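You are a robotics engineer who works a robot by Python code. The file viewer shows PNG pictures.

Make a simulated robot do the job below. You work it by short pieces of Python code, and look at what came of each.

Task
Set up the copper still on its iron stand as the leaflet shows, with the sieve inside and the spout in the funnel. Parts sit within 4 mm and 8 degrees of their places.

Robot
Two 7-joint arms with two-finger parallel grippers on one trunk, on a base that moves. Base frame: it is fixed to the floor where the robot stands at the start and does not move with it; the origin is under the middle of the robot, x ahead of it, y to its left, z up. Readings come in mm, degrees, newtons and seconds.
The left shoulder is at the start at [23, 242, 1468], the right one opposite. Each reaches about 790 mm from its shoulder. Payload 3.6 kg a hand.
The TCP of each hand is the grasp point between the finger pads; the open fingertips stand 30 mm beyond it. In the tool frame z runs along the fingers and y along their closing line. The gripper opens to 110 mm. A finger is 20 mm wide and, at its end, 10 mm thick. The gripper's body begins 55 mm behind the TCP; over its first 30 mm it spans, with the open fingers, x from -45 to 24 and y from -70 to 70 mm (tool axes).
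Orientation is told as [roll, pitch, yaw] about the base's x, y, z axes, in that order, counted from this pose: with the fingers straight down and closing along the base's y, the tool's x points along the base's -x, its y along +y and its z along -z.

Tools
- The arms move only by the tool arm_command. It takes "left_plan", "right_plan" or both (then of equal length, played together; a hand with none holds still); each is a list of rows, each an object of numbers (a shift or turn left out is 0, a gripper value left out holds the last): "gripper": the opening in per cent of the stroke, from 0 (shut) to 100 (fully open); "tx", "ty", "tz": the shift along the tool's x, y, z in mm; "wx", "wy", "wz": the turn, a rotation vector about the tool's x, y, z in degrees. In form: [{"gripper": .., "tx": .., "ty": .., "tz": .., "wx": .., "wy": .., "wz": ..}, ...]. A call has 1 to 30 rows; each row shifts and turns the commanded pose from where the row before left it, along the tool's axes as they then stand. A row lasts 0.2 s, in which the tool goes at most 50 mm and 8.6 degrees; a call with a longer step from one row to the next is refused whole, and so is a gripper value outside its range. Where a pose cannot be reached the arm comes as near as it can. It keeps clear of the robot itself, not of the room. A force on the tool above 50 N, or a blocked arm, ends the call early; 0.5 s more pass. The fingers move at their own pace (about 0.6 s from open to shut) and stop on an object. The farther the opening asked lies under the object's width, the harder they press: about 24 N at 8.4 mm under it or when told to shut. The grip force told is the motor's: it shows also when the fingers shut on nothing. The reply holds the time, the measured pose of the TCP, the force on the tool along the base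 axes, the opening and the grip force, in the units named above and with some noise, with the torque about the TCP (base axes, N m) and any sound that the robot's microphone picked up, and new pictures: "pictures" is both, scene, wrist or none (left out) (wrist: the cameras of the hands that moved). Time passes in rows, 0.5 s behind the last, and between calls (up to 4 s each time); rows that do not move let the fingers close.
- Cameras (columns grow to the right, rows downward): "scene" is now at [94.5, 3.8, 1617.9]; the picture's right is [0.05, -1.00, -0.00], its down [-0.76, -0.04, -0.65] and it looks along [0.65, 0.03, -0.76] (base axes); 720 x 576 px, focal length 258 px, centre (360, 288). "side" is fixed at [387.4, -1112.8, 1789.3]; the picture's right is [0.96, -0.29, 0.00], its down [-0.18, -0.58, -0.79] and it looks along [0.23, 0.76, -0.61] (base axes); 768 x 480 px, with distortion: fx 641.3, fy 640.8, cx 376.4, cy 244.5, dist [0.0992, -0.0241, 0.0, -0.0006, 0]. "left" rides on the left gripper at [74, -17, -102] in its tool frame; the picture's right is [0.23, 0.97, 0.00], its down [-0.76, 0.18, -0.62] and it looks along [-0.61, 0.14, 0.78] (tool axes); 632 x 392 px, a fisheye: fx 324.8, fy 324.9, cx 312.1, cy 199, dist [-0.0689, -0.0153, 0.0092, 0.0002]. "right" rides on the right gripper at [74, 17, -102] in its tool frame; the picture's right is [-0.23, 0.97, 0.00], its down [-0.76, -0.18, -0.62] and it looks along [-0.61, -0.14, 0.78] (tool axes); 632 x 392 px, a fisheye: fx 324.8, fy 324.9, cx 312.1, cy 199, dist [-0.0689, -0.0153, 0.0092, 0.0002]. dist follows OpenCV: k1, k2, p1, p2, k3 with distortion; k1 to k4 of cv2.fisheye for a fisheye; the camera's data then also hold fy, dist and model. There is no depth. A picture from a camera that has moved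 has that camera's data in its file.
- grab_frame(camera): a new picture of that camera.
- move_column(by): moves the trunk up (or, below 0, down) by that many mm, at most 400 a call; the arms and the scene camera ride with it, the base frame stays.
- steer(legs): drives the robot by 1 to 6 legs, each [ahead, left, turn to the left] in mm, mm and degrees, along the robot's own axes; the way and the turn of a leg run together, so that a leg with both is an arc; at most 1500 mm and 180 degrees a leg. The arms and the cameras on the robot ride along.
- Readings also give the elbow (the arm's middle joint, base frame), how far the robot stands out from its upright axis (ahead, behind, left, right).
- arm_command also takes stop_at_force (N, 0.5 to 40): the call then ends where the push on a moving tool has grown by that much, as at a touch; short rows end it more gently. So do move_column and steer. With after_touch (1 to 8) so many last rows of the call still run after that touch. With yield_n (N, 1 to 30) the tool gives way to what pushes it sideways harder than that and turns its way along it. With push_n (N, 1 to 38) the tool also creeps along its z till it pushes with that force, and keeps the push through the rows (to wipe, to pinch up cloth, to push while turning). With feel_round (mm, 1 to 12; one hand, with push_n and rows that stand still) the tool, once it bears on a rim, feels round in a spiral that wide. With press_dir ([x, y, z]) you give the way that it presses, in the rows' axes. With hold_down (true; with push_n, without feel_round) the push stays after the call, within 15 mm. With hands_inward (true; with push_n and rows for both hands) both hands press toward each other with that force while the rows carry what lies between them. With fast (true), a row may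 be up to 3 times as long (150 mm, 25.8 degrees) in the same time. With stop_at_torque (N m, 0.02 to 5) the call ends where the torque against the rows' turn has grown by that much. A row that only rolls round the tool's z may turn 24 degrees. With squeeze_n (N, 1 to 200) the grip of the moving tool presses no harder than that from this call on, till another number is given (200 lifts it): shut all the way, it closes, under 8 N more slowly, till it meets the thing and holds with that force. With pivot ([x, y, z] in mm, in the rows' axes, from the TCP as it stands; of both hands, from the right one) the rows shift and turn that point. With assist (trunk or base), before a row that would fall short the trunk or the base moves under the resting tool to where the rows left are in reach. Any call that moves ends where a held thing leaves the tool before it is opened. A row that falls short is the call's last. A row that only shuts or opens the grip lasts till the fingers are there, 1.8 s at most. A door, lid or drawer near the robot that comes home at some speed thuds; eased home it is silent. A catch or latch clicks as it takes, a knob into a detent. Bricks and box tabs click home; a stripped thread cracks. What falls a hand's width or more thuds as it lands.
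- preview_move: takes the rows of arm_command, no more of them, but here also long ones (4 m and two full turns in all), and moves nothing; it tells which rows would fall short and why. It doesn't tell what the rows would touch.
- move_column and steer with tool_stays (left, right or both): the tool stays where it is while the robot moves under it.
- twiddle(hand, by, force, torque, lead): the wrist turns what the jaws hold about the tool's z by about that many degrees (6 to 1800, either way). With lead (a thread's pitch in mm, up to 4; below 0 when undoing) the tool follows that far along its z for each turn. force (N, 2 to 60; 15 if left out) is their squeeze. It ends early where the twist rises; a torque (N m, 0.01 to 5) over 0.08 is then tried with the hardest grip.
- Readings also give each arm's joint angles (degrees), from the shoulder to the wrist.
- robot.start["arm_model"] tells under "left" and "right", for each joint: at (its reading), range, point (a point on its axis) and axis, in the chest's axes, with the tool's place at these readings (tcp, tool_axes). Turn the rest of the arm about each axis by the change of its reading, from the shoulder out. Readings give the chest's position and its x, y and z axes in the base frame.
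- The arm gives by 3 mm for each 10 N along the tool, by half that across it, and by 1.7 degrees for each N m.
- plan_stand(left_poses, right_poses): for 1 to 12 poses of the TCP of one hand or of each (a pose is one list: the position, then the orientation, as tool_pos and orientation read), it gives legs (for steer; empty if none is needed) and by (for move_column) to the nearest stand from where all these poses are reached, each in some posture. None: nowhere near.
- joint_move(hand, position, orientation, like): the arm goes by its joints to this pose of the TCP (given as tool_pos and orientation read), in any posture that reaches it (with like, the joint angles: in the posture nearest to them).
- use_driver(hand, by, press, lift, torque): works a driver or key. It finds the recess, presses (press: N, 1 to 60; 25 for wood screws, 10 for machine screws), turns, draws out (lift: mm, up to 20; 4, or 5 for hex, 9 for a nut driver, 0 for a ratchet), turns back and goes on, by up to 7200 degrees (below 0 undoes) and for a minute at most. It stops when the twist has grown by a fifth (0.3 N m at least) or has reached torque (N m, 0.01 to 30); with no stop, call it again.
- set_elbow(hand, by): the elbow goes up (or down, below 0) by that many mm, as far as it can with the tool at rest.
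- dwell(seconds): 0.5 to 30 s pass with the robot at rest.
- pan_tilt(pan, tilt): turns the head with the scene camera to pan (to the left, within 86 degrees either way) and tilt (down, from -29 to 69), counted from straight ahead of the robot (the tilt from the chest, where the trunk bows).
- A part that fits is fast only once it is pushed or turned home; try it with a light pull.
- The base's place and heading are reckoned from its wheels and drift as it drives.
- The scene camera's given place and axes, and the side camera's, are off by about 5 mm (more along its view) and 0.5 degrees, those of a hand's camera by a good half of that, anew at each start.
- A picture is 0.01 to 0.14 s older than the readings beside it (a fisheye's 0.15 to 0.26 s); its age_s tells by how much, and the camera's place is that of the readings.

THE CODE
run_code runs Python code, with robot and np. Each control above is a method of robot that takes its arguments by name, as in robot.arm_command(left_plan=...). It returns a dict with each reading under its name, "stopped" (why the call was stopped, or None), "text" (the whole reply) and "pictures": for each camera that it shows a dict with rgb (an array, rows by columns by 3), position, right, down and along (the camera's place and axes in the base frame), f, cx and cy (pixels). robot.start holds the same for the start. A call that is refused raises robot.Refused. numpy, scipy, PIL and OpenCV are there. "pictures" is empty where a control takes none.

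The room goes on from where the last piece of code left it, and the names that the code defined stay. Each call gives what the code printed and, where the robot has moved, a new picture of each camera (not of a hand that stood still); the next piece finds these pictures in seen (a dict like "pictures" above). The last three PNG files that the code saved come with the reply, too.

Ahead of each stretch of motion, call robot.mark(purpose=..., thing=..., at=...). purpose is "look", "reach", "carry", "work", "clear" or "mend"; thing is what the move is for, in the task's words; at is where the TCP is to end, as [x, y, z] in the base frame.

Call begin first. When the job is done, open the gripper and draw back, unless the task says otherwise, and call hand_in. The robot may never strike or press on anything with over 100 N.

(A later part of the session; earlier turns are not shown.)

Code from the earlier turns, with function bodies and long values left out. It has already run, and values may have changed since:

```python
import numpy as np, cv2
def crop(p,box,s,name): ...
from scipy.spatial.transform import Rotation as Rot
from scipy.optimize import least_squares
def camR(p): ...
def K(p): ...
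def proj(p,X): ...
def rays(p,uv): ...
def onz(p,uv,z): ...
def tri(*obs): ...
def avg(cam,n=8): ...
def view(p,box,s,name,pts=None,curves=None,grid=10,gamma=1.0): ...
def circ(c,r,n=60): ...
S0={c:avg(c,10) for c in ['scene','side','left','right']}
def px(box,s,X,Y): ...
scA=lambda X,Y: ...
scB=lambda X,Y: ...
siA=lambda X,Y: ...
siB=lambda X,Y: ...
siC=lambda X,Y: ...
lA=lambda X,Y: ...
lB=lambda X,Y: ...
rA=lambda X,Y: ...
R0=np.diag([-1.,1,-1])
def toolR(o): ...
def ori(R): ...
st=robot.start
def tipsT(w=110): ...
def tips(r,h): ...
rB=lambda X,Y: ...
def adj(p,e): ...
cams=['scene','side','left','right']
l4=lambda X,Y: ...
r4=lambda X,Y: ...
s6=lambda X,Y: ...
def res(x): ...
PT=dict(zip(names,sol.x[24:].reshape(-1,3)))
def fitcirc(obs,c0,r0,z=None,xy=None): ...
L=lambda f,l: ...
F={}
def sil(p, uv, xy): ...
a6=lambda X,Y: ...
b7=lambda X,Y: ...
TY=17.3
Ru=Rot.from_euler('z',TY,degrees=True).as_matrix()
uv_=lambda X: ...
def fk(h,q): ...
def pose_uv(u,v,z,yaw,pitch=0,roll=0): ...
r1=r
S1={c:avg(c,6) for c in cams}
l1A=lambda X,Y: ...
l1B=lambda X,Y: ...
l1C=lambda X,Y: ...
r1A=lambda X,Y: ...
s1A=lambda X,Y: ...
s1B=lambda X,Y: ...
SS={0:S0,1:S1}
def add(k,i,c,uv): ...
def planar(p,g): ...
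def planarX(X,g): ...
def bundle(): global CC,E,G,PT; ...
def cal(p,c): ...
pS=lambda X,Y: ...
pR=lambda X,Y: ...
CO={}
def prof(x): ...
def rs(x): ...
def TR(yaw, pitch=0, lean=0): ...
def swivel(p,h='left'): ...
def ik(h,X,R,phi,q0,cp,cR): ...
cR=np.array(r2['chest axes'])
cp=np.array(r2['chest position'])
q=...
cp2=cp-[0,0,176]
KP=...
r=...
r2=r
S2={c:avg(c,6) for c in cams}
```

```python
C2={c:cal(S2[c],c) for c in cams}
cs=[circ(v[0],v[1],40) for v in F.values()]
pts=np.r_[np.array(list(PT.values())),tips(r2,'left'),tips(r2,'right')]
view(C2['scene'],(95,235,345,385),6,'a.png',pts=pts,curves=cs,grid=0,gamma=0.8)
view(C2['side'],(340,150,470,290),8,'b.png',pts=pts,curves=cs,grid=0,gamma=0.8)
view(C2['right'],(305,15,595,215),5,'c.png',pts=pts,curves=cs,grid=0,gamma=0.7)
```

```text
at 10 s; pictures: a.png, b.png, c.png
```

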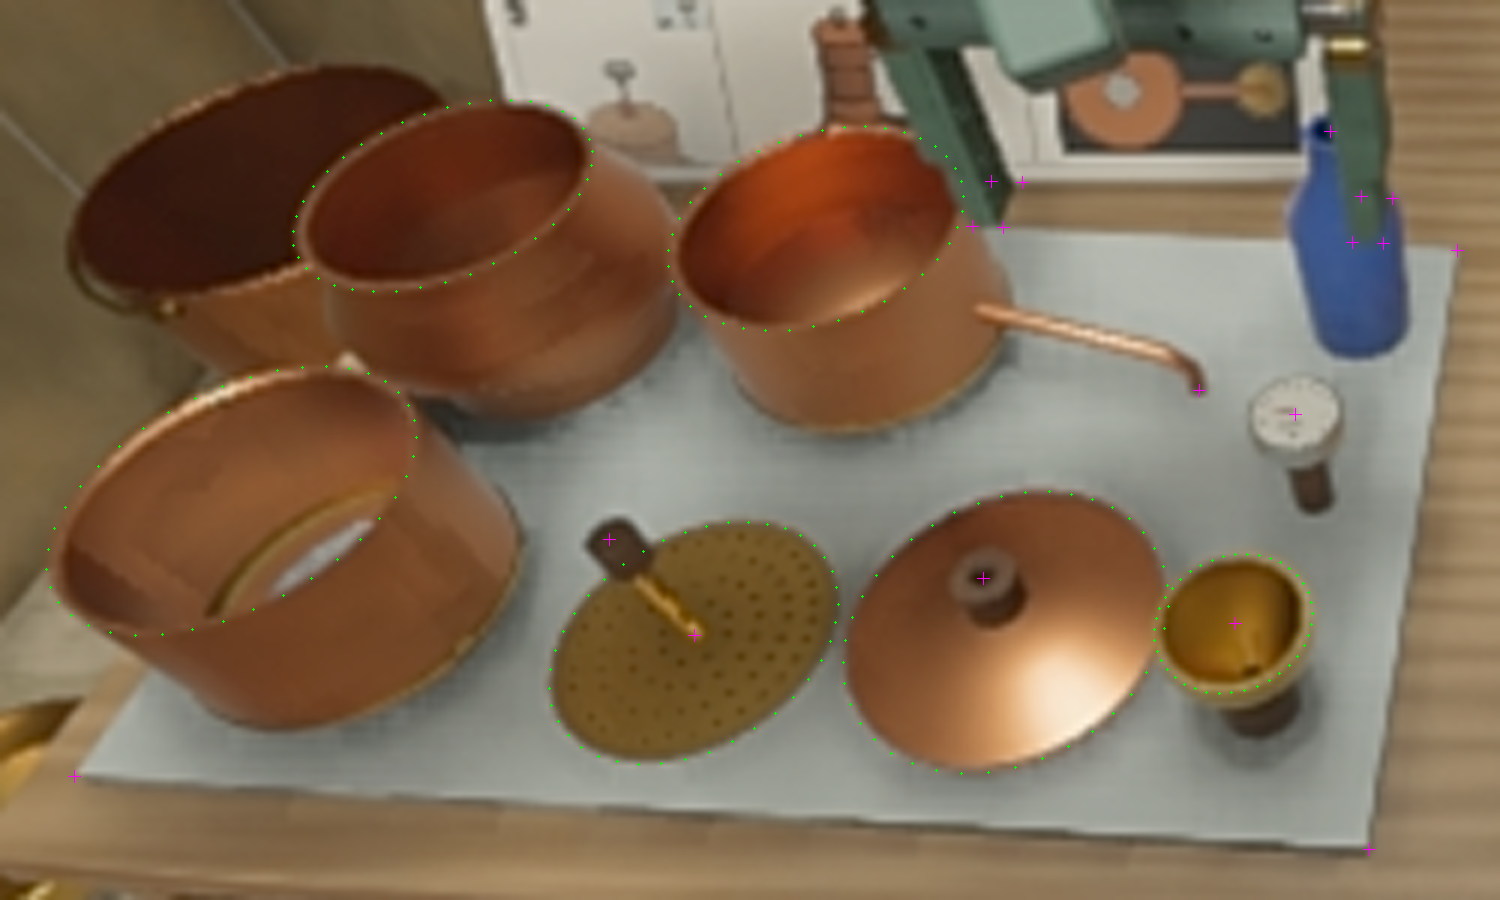

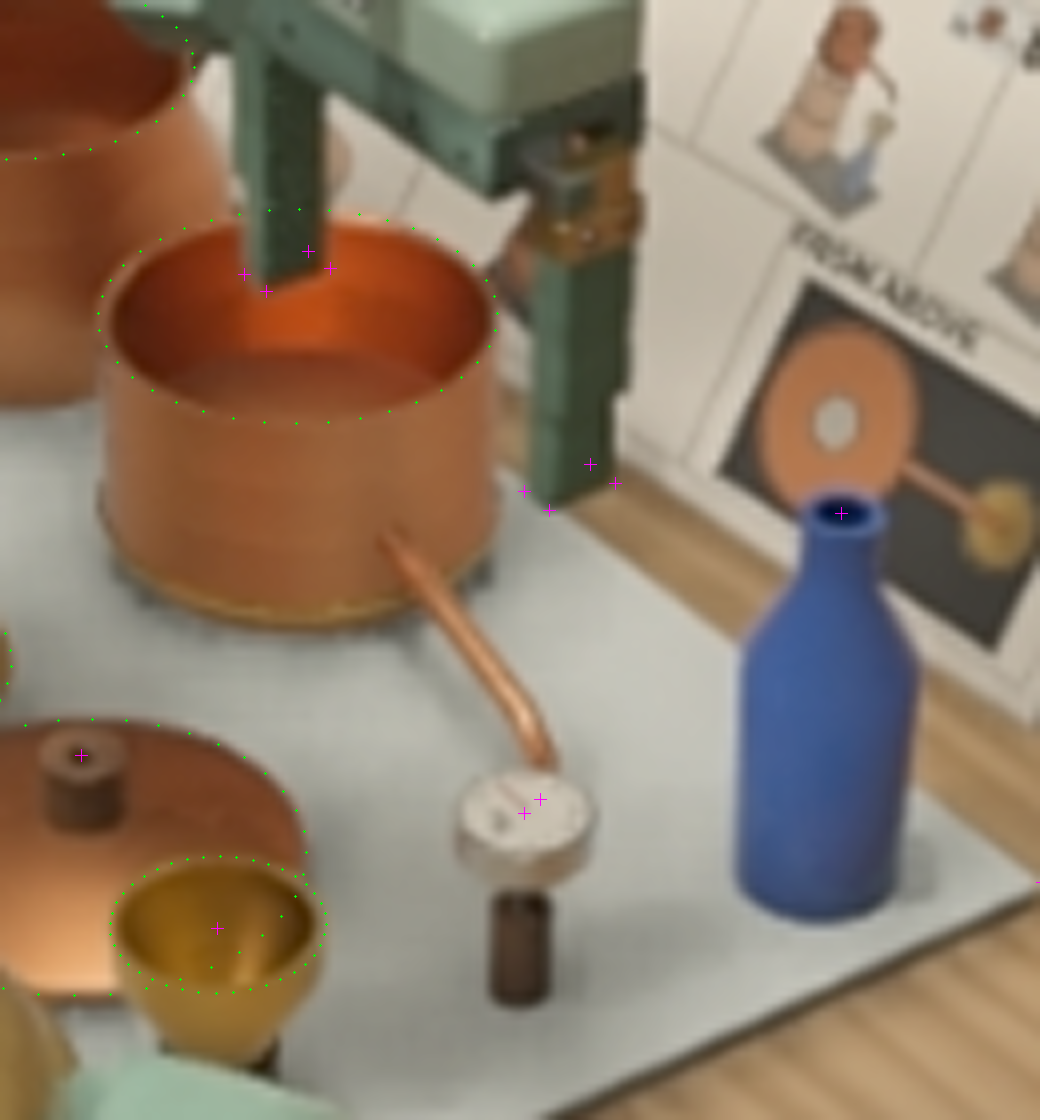

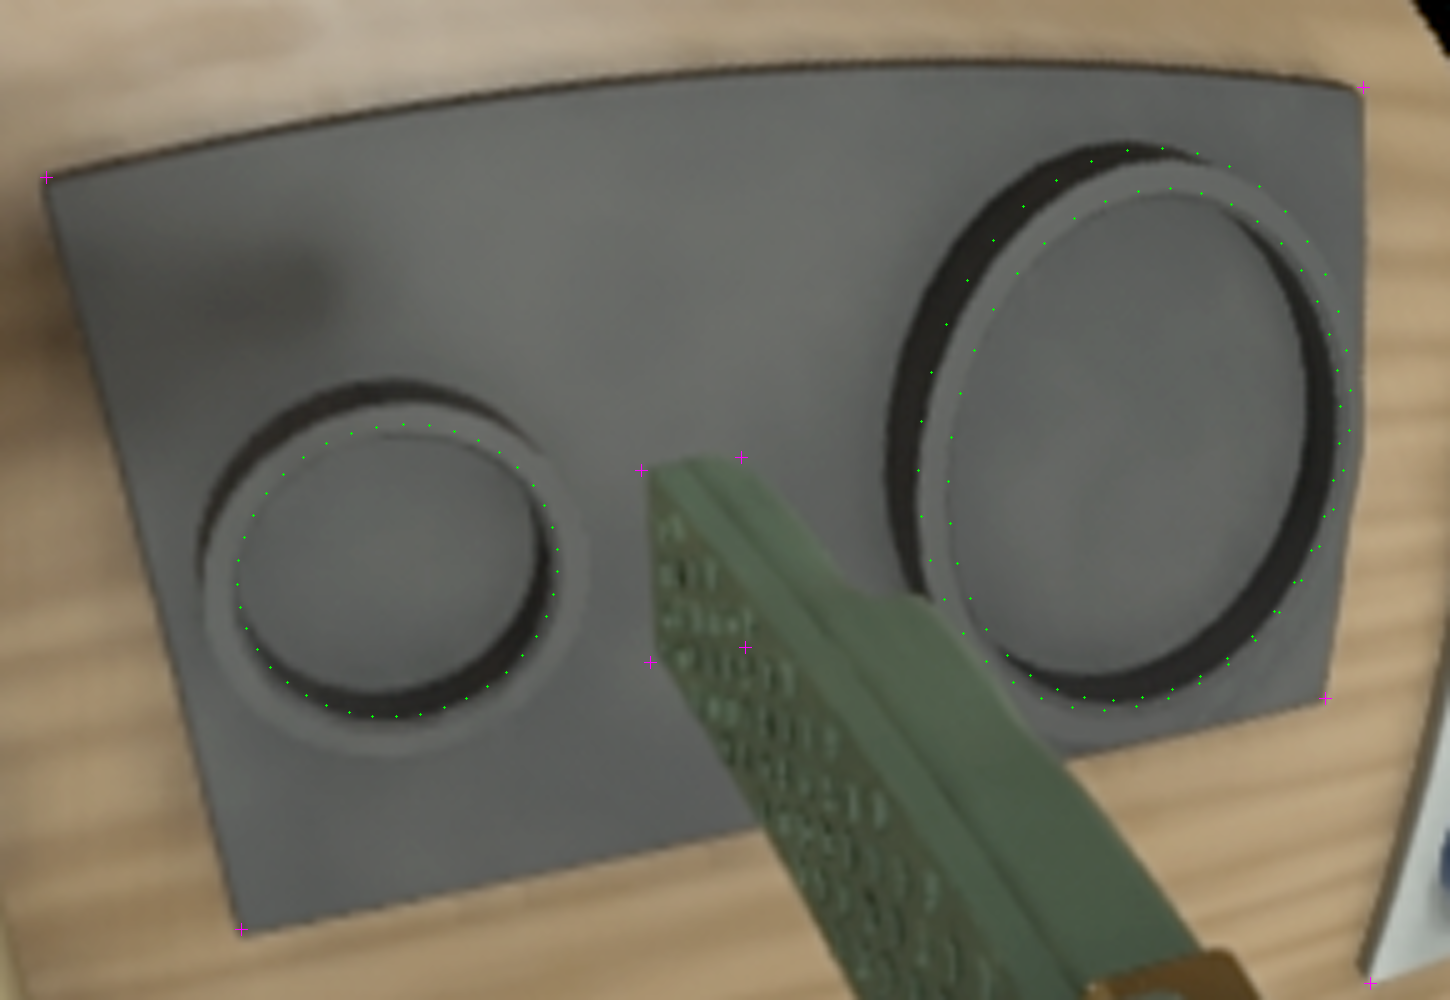

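```python
from scipy.spatial.transform import Slerp
from scipy.ndimage import gaussian_filter1d
LAST={'r':r2}
def cur(h='left'): 
    r=LAST['r']; return np.array(r[h+'_tool_pos'],float),toolR(r[h+'_orientation'])
def path(wps,h='left',vmax=45,wmax=7.5,acc=14,blend=25,start=None,vend=0):
    """wps: list of (pos,R). Returns poses per row: corners rounded, speed eased."""
    W=[start or cur(h)]+[(np.array(p,float),R) for p,R in wps]
    seg=[max(np.linalg.norm(b[0]-a[0]),np.degrees(Rot.from_matrix(a[1].T@b[1]).magnitude())*vmax/wmax,1e-3) for a,b in zip(W,W[1:])]
    s=np.r_[0,np.cumsum(seg)]; T=s[-1]
    V=np.array([np.r_[p,Rot.from_matrix(R@W[0][1].T).as_rotvec()] for p,R in W])
    def at(t):
        v=np.array([np.interp(t,s,V[:,k]) for k in range(6)])
        for i in range(1,len(s)-1):
            b=min(blend,seg[i-1]/2,seg[i]/2)
            if abs(t-s[i])<b:
                A=V[i]+(V[i-1]-V[i])*b/seg[i-1]; B=V[i]+(V[i+1]-V[i])*b/seg[i]; w=(t-s[i]+b)/(2*b)
                v=(1-w)**2*A+2*w*(1-w)*V[i]+w*w*B
        return v[:3],Rot.from_rotvec(v[3:]).as_matrix()@W[0][1]
    n=1
    while True:
        k=np.arange(n); v=np.minimum(vmax,np.minimum((k+0.7)*acc,vend+(n-k-0.3)*acc))
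        if v.sum()>=T: break
        n+=1
    return W[0],[at(t) for t in np.cumsum(v)/v.sum()*T]
def rows(pp,grip=None,gfrom=0):
    (p,R),Ps=pp; out=[]
    for i,(p2,R2) in enumerate(Ps):
        t=R.T@(p2-p); w=np.degrees(Rot.from_matrix(R.T@R2).as_rotvec())
        d=dict(zip(['tx','ty','tz','wx','wy','wz'],[round(float(x),3) for x in np.r_[t,w]]))
        if grip is not None and i>=gfrom: d['gripper']=float(grip/1.1)
        out.append(d); p,R=p2,R2
    return out
def show(r,h='left'):
    print('t',r['time_s'],'stopped',r['stopped'],'| uv',uv_(r[h+'_tool_pos']).round(1),'ori',r[h+'_orientation'],'F',r[h+'_wrist_force'],'M',r[h+'_moment'],'w',r[h+'_grip_width'],'gf',r[h+'_finger_force'],'\n  q',r[h+'_joint angles'],'elbow',uv_(r[h+'_elbow']).round(),'chest',r['chest position'],r['robot x, y, heading'])
    known=('time_s','left_','right_','trunk','robot x','stands','chest','head pan')
    for l in r['text'].split('\n'):
        if not l.startswith(known) or 'mean' in l: print('  >>',l)
def cmd(lp=None,**kw):
    if lp is not None: kw['left_plan']=lp
    r=robot.arm_command(**kw); LAST['r']=r; show(r); return r
B=lambda u,v,z:Ru@np.array([u,v,z],float)
# pot pinch: on its left side as the arm faces it
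def pinch(c,rad,yaw,side,pitch,lean,depth):
    """TCP pose for pinching a rim (centre c, mid-wall radius rad); side +1 = left of centre; depth = TCP below the rim along the tool's z"""
    R=TR(yaw,pitch,lean*side); n=Rot.from_euler('z',yaw+TY,degrees=True).apply([0,side,0])
    return np.array(c)+n*rad+R[:,2]*depth,R
print(TR(0,0,13)[:,2]@Ru)
def simulate(h,pp):
    r=LAST['r']; q=np.array(r[h+'_joint angles'],float); cR=np.array(r['chest axes']); cp=np.array(r['chest position'])
    for X,R in pp[1]:
        for it in range(4):
            def e(q):
                t,Rr,p=fk(h,q); return np.r_[t-cR@(X-cp),200*Rot.from_matrix(Rr@(cR@R).T).as_rotvec()]
            e0=e(q); J=np.array([(e(q+0.01*np.eye(7)[i])-e0)/0.01 for i in range(7)]).T
            q=q-np.linalg.pinv(J,1e-3)@e0
    P=cp+fk(h,q)[2]@cR
    return q.round(),P
for tgt,yaw in [((410,-900,985),-20),((440,-1020,1010),-35),((500,-1100,1030),-30)]:
    pp=path([(B(*tgt),TR(yaw))],'right'); q,Pp=simulate('right',pp); print(tgt,q,uv_(Pp[3]).round(),proj(C2['side'],Pp[[1,3,5]]).round().tolist())
    print(robot.preview_move(right_plan=rows(pp))['text'])
```

```text
[ 0.    0.22 -0.97]
(410, -900, 985) [  75.  111. -106.  137. -131.   74. -151.] [  177. -1001.  1314.] [[301.0, 313.0], [400.0, 579.0], [512.0, 440.0]]
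every row is in reach
(440, -1020, 1010) [  82.  112. -101.  114. -118.   81. -166.] [  172. -1000.  1307.] [[301.0, 313.0], [393.0, 587.0], [625.0, 497.0]]
every row is in reach
(500, -1100, 1030) [  86.  100.  -97.   88. -114.   89. -189.] [  234. -1012.  1294.] [[301.0, 313.0], [469.0, 560.0], [749.0, 520.0]]
right hand would fall short: row 10, 11, 12 (row 10: joint 7 at its end (1 is at the shoulder); short by 36.0 mm and 3.0 degrees; another posture of the arm reaches the last pose; with assist the robot looks for a place from which the rows are in reach)
at 10 s; pictures: scene, side
```

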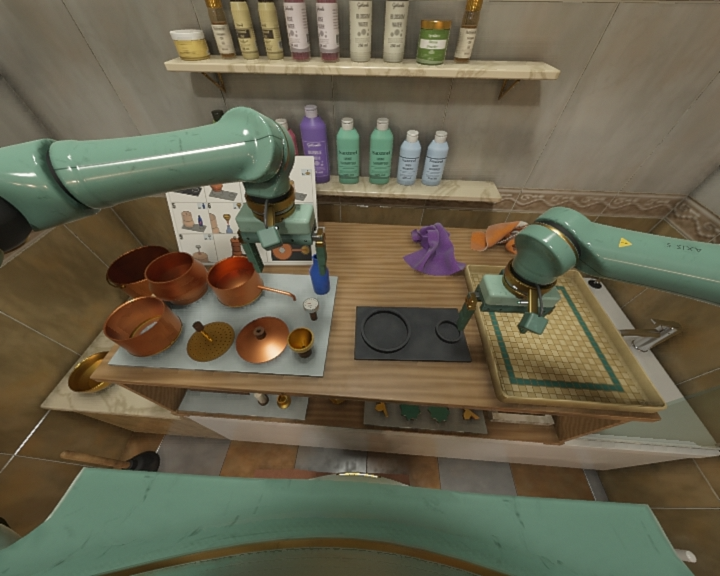

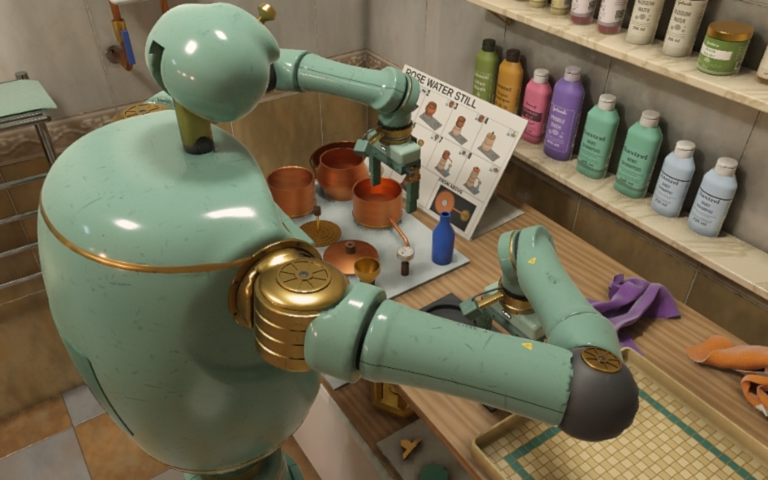

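```python
potc=F['pottop'][0].copy(); potc[2]=981
Xg,Rg=pinch(potc,53.3,25,+1,10,13,0)
Xg=Xg+Rg[:,0]*2.5
pre=Xg-Rg[:,2]*60
lp=rows(path([(pre-Rg[:,2]*40,Rg),(pre,Rg)],blend=40),grip=28)
park=B(440,-990,1010)
rp=rows(path([(park,TR(-45))],'right',vmax=36))
n=max(len(lp),len(rp)); lp+=[{'tx':0}]*(n-len(lp)); rp+=[{'tx':0}]*(n-len(rp))
t=robot.preview_move(left_plan=lp,right_plan=rp)['text']; print(n,t)
if 'every row' in t:
    robot.mark(purpose='reach',thing='copper pot',at=list(pre.round()))
    r=cmd(lp,right_plan=rp); show(r,'right'); print(uv_(pre),ori(Rg))
    def snap(i,cs=('scene','side','left'),n=6):
        SS[i]={c:avg(c,n) for c in cs}; return {c:cal(SS[i][c],c) for c in cs}
    C=snap(3)
    view(C['left'],(120,20,460,270),4,'a.png',curves=cs,pts=tips(r,'left'),grid=20)
```

```text
13 every row is in reach
t 12.9 stopped None | uv [ 743.1   72.3 1038.3] ori [13.2, -9.6, 40.0] F [-0.3, 0.1, -0.3] M [0.01, -0.01, 0.02] w 27.5 gf 0.0 
  q [83.4, 59.9, -86.6, 69.2, 100.9, -98.6, 65.5] elbow [ 443.   38. 1256.] chest [372.1, -365.2, 1292.0] [343.8, -371.2, 17.3]
  >> left joints allow a turn about the tool's z of: [230.0, -100.0]
  >> right joints allow a turn about the tool's z of: [350.0, -20.0]
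t 12.9 stopped None | uv [ 439.8 -988.7 1008.7] ori [0.0, 0.1, -27.8] F [0.3, 0.3, 0.0] M [-0.02, -0.01, 0.03] w 110.0 gf 0.1 
  q [81.7, 112.7, -99.9, 120.3, -120.4, 82.1, -150.2] elbow [ 170. -996. 1306.] chest [372.1, -365.2, 1292.0] [343.8, -371.2, 17.3]
  >> left joints allow a turn about the tool's z of: [230.0, -100.0]
  >> right joints allow a turn about the tool's z of: [350.0, -20.0]
[ 742.76   70.19 1038.15] [13.19 -9.74 40.03]
at 13 s; pictures: scene, right, left, side, a.png
```

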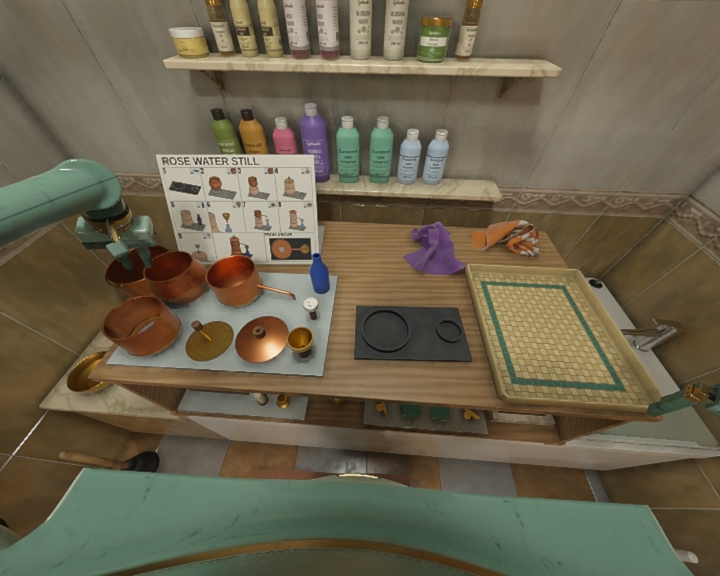

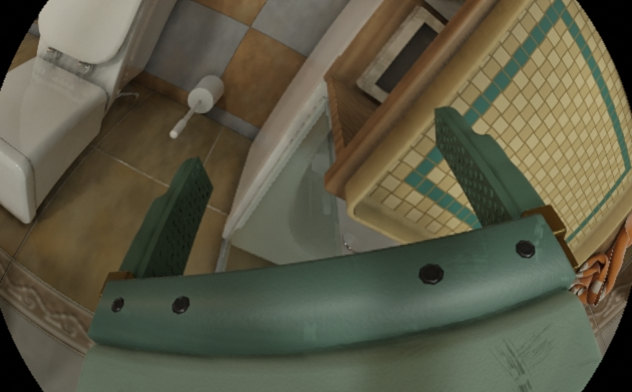

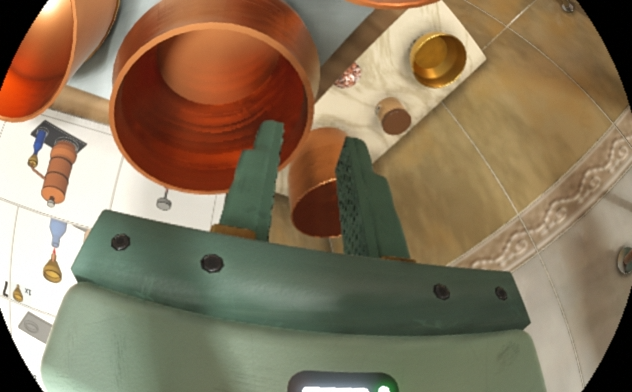

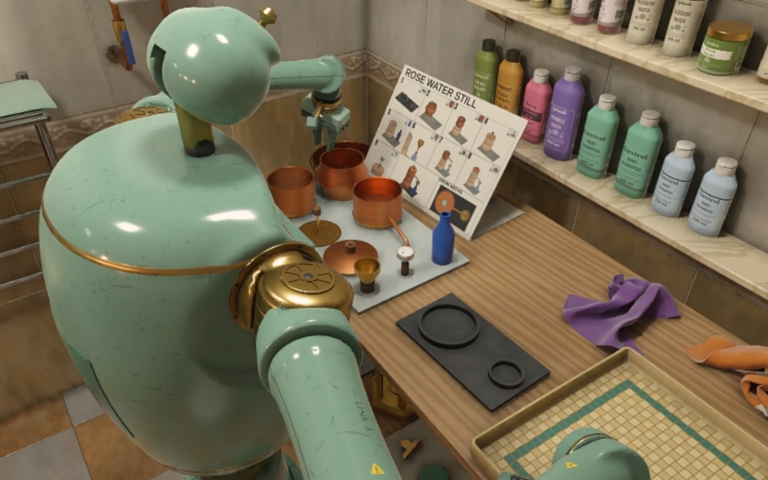

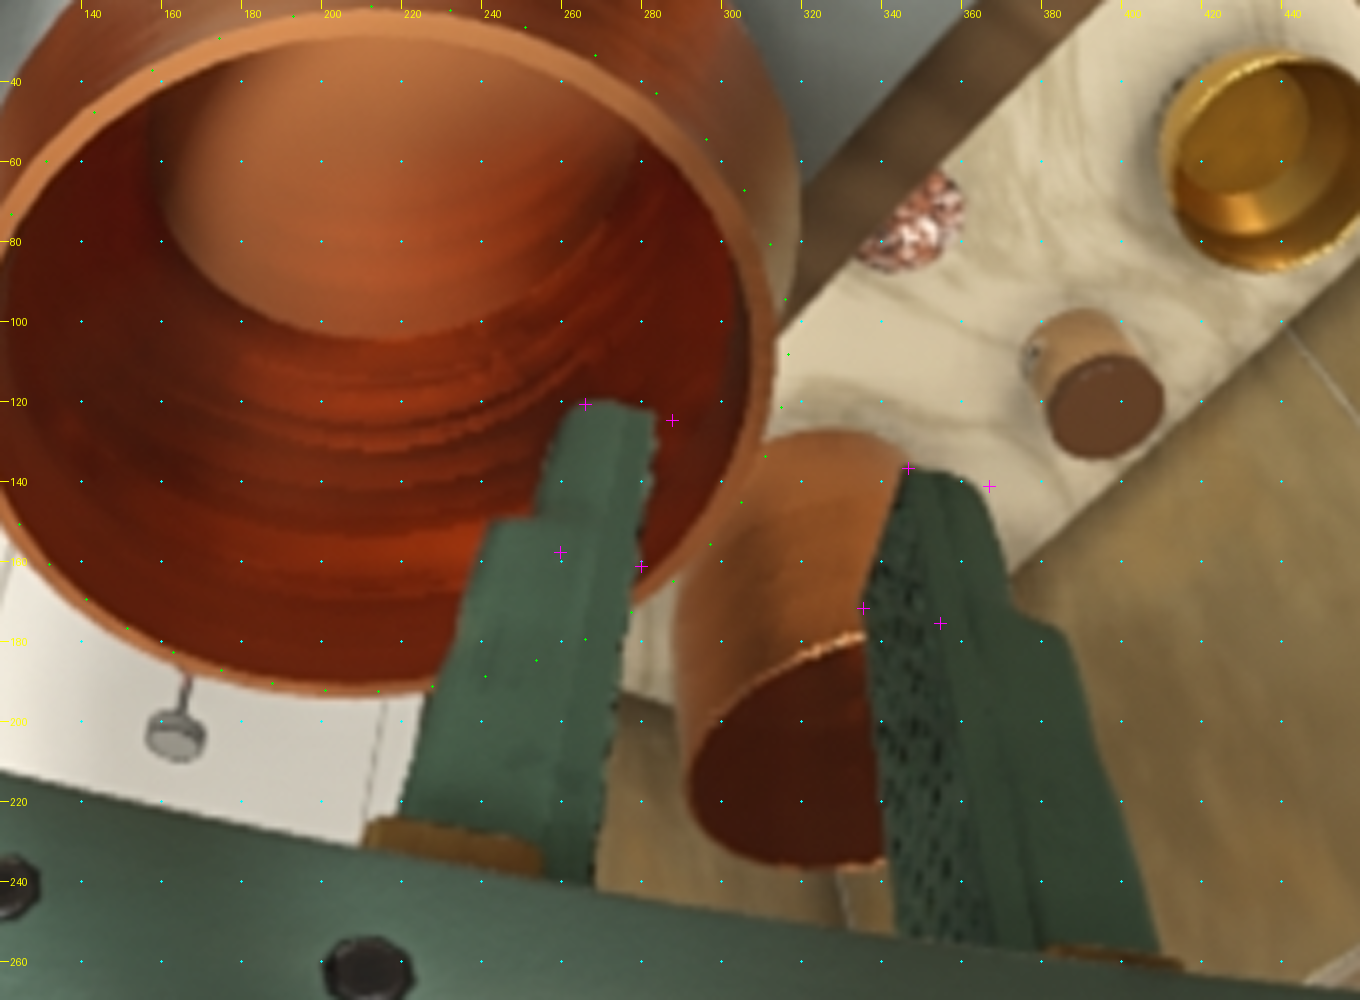

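```python
from scipy.ndimage import map_coordinates, gaussian_filter
def gripmask(p,r,h='left',pad=4):
    X,R=np.array(r[h+'_tool_pos']),toolR(r[h+'_orientation']); w=r[h+'_grip_width']/2
    m=np.zeros(p['rgb'].shape[:2],np.uint8)
    bx=[((-46,27),(-72,72),(-90,-54))]
    for s in(-1,1): bx+=[((-10,10),(s*w,s*(w+10)),(5,30)),((-10,10),(s*w,s*(w+14)),(-55,10))]
    for b in bx:
        for ys in np.linspace(0,1,13)[:-1]:
            y0,y1=b[1]; yy=[y0+(y1-y0)*ys,y0+(y1-y0)*(ys+1/12)]
            Q=np.array([[x,y,z] for x in b[0] for y in yy for z in np.linspace(*b[2],6)])
            cv2.fillConvexPoly(m,cv2.convexHull(proj(p,X+Q@R.T).round().astype(np.int32)),1)
    return cv2.dilate(m,np.ones((2*pad+1,2*pad+1),np.uint8))>0
def ring(x,r,dz,t):
    Q=Rot.from_rotvec(np.radians([x[3],x[4],0])).as_matrix()
    return x[:3]+np.c_[r*np.cos(t),r*np.sin(t),dz+0*t]@Q.T
def edgefit(items,x0,prior,rng=(5,3,2,1.5),freer=None,minG=3,verbose=True):
    """items: (cam,mask,radius,dz,arc) ; arc=(a0,a1) in degrees from the direction to the camera. x=(x,y,z,tiltx,tilty[,dr...])"""
    x=np.array(x0,float); x0=x.copy(); prior=np.array(prior,float)
    nr=len(freer) if freer else 0; x=np.r_[x,np.zeros(nr)]
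    rad=lambda x,r:r+(x[5+freer.index(r)] if freer and r in freer else 0)
    for Rg_ in rng:
        M=[]
        for p,mask,r,dz,arc in items:
            d=p['position']-x[:3]; a=np.arctan2(d[1],d[0]); t=a+np.radians(np.arange(arc[0],arc[1],3.))
            q=proj(p,ring(x,rad(x,r),dz,t)); q2=proj(p,ring(x,rad(x,r),dz,t+0.002)); T=q2-q; T/=np.linalg.norm(T,axis=1)[:,None]; N=np.c_[T[:,1],-T[:,0]]
            Rr=Rg_ if p.get('model')=='fisheye' else max(1.2,Rg_*0.5)
            s=np.arange(-Rr-0.25,Rr+0.26,0.25); U=q[:,None]+s[None,:,None]*N[:,None]
            if 'sm' not in p: p['sm']=gaussian_filter(p.get('rgbf',p['rgb'].astype(float)),(0.6,0.6,0))
            I=lambda U:np.stack([map_coordinates(p['sm'][...,c],[U[...,1],U[...,0]],order=1,mode='nearest') for c in range(3)],-1)
            g=np.linalg.norm(I(U+0.5*N[:,None])-I(U-0.5*N[:,None]),axis=-1); g=gaussian_filter1d(g,1.0,axis=1,mode='nearest')
            k=g.argmax(1); H_,W_=p['rgb'].shape[:2]
            ok=(k>0)&(k<len(s)-1)&(g.max(1)>minG)&(q[:,0]>3)&(q[:,0]<W_-4)&(q[:,1]>3)&(q[:,1]<H_-4)
            if mask is not None: ok&=~mask[np.clip(q[:,1].round().astype(int),0,H_-1),np.clip(q[:,0].round().astype(int),0,W_-1)]
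            M.append((p,r,dz,t[ok],(q+s[k][:,None]*N)[ok],N[ok]))
        def rs(x,split=False):
            o=[((proj(p,ring(x,rad(x,r),dz,t))-e)*N).sum(1) if len(t) else np.zeros(0) for p,r,dz,t,e,N in M]
            return o if split else np.r_[np.concatenate(o),(x[:5]-x0)/prior*0.5,x[5:]*0.2]
        for _ in range(3):
            e=rs(x); w=np.ones(len(e)); n_=len(e)-5-nr; w[:n_]=1/np.sqrt(1+(e[:n_]/max(0.4,Rg_*0.25))**2)
            x=least_squares(lambda x:rs(x)*w,x).x
    if verbose: print('fit uv',uv_(x[:3]).round(1),'lean(u,v) deg',(np.degrees(Rot.from_rotvec(np.radians([x[3],x[4],0])).apply([0,0,1])@Ru)[:2]).round(1),'dr',x[5:].round(2),[(len(o),round(float(np.median(np.abs(o))),2) if len(o) else None) for o in rs(x,True)])
    return x
TT=np.linspace(0,2*np.pi,72,endpoint=False); ALL=(0,360)
l3=lambda X,Y:px((120,20),4,X,Y)
print(fitcirc([(C['left'],L(l3,[(380,9),(777,350),(350,699),(0,235),(0,515),(660,125),(700,550),(120,105),(130,645)]))]+[(CC[k],uv) for k,uv in CO['pottop']],potc,55))
mk=gripmask(C['left'],r)
x=edgefit([(C['left'],mk,55.5,0,ALL),(C['left'],mk,52.5,0,ALL),(C['scene'],gripmask(C['scene'],r),52.5,0,ALL),(CC[0,'side'],None,52.5,0,ALL)],np.r_[potc+[1,0.5,0],0,0],[5,5,5,.01,.01],freer=[55.5,52.5],rng=(3,2,1.5))
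view(C['left'],(100,0,440,250),4,'a.png',curves=[ring(x,55.5+x[5],0,TT),ring(x,52.5+x[6],0,TT)],grid=20)
view(C['scene'],(150,148,325,272),8,'b.png',grid=0)
view(C['left'],(0,110,200,350),5,'c.png',grid=0)
```

```text
(array([726.6, 267. , 981.7]), np.float64(56.2), 0.79)
fit uv [773.   39.6 981.6] lean(u,v) deg [-0. -0.] dr [-0.23  0.45] [(68, 0.46), (47, 0.78), (97, 0.26), (96, 0.27)]
at 13 s; pictures: a.png, b.png, c.png
```

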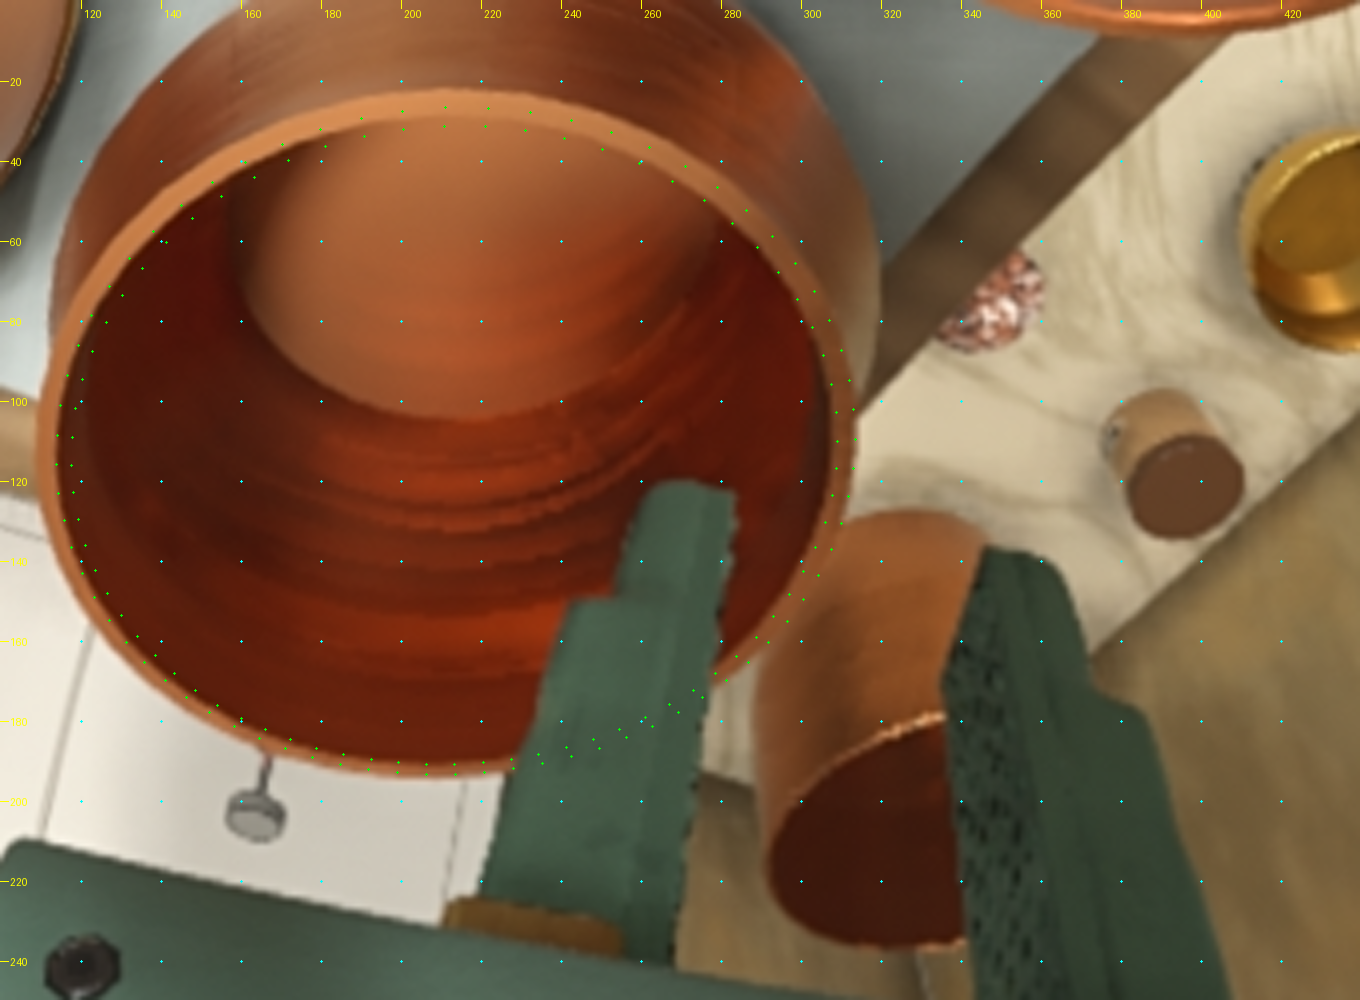

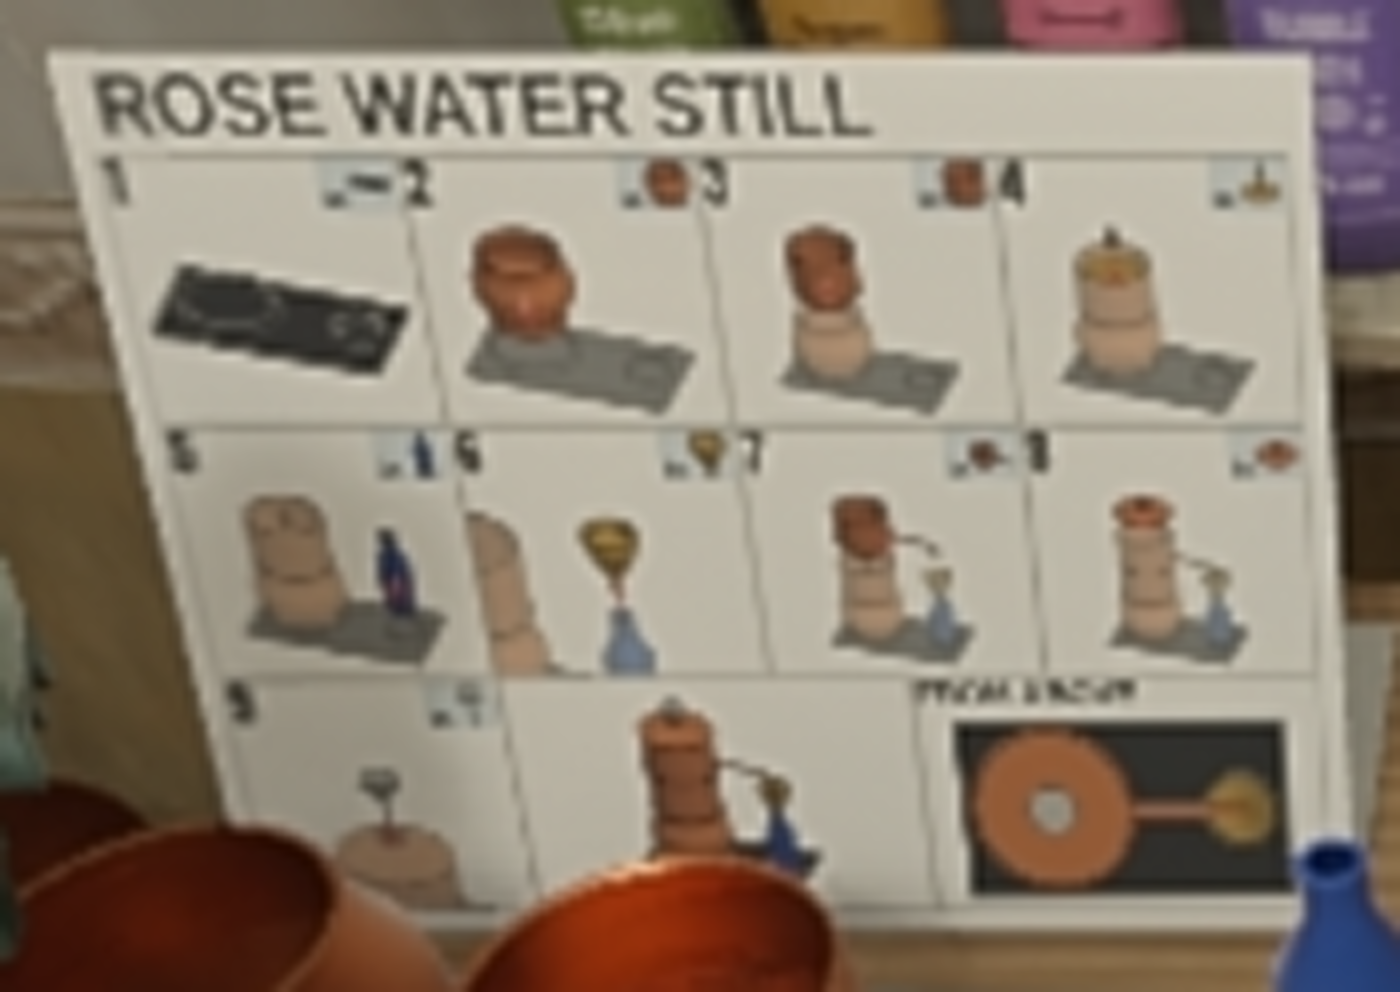

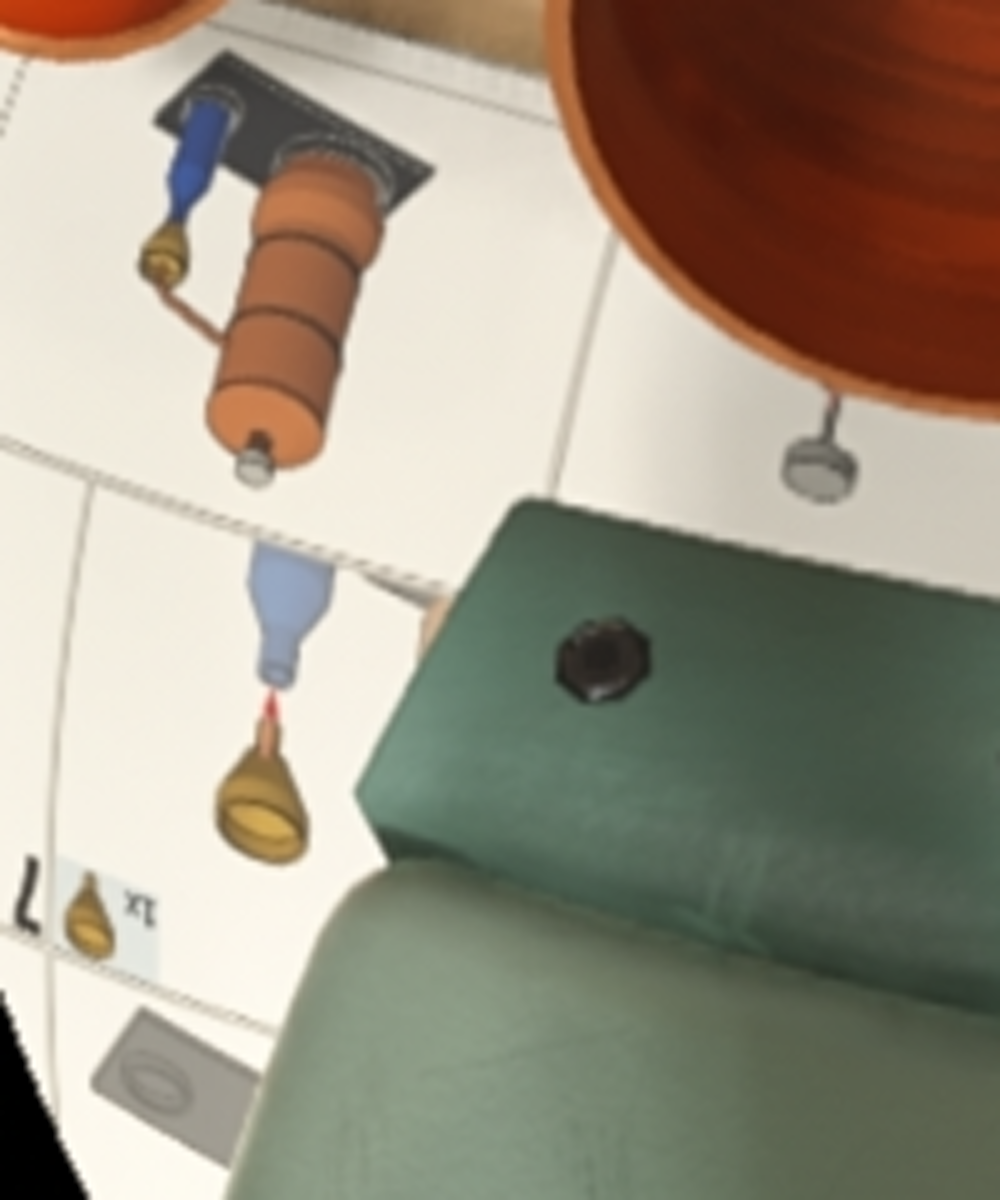

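```python
def avg(cam,n=6):
    rs_=[robot.grab_frame(camera=cam) for _ in range(n)]; ps=[x['pictures'][cam] for x in rs_]
    q=dict(ps[-1]); q['rgbf']=np.mean([p['rgb'].astype(np.float32) for p in ps],0); q['rgb']=q['rgbf'].round().astype(np.uint8)
    for k in ['position','right','down','along']: q[k]=np.mean([p[k] for p in ps],0)
    q['rs']=[{k:v for k,v in x.items() if k!='pictures'} for x in rs_]
    return q
q=avg('left'); print(q['rs'][0]['text']); print([x.get('left_tool_pos') for x in q['rs']]); print(q['position'],SS[3]['left']['position'])
```

```text
taken
[None, None, None, None, None, None]
[ 646.6  201.8 1119.6] [ 646.6  201.8 1119.6]
at 13 s; pictures: none, as the robot has not moved
```

```python
r3=r
for rr_,p in [(st,S0['left']),(r1,S1['left']),(r2,S2['left']),(r3,SS[3]['left'])]:
    X,R=np.array(rr_['left_tool_pos']),toolR(rr_['left_orientation']); print((R.T@(p['position']-X)).round(2),Rot.from_matrix(R.T@camR(p)).as_euler('xyz',degrees=True))
view(SS[3]['left'],(215,105,420,265),6,'a.png',grid=10,gamma=0.7)
view(S2['left'],(130,95,230,185),12,'b.png',grid=10,gamma=0.7)
view(S0['left'],(395,145,495,235),12,'c.png',grid=10,gamma=0.6)
```

```text
[  73.6   -17.18 -101.47] [-38.44   0.07  76.89]
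[  72.9   -17.48 -100.27] [-38.6    0.01  76.92]
[  72.34  -17.24 -102.27] [-38.56   0.08  76.86]
[  73.61  -18.2  -101.75] [-38.44  -0.02  77.02]
at 13 s; pictures: a.png, b.png, c.png
```

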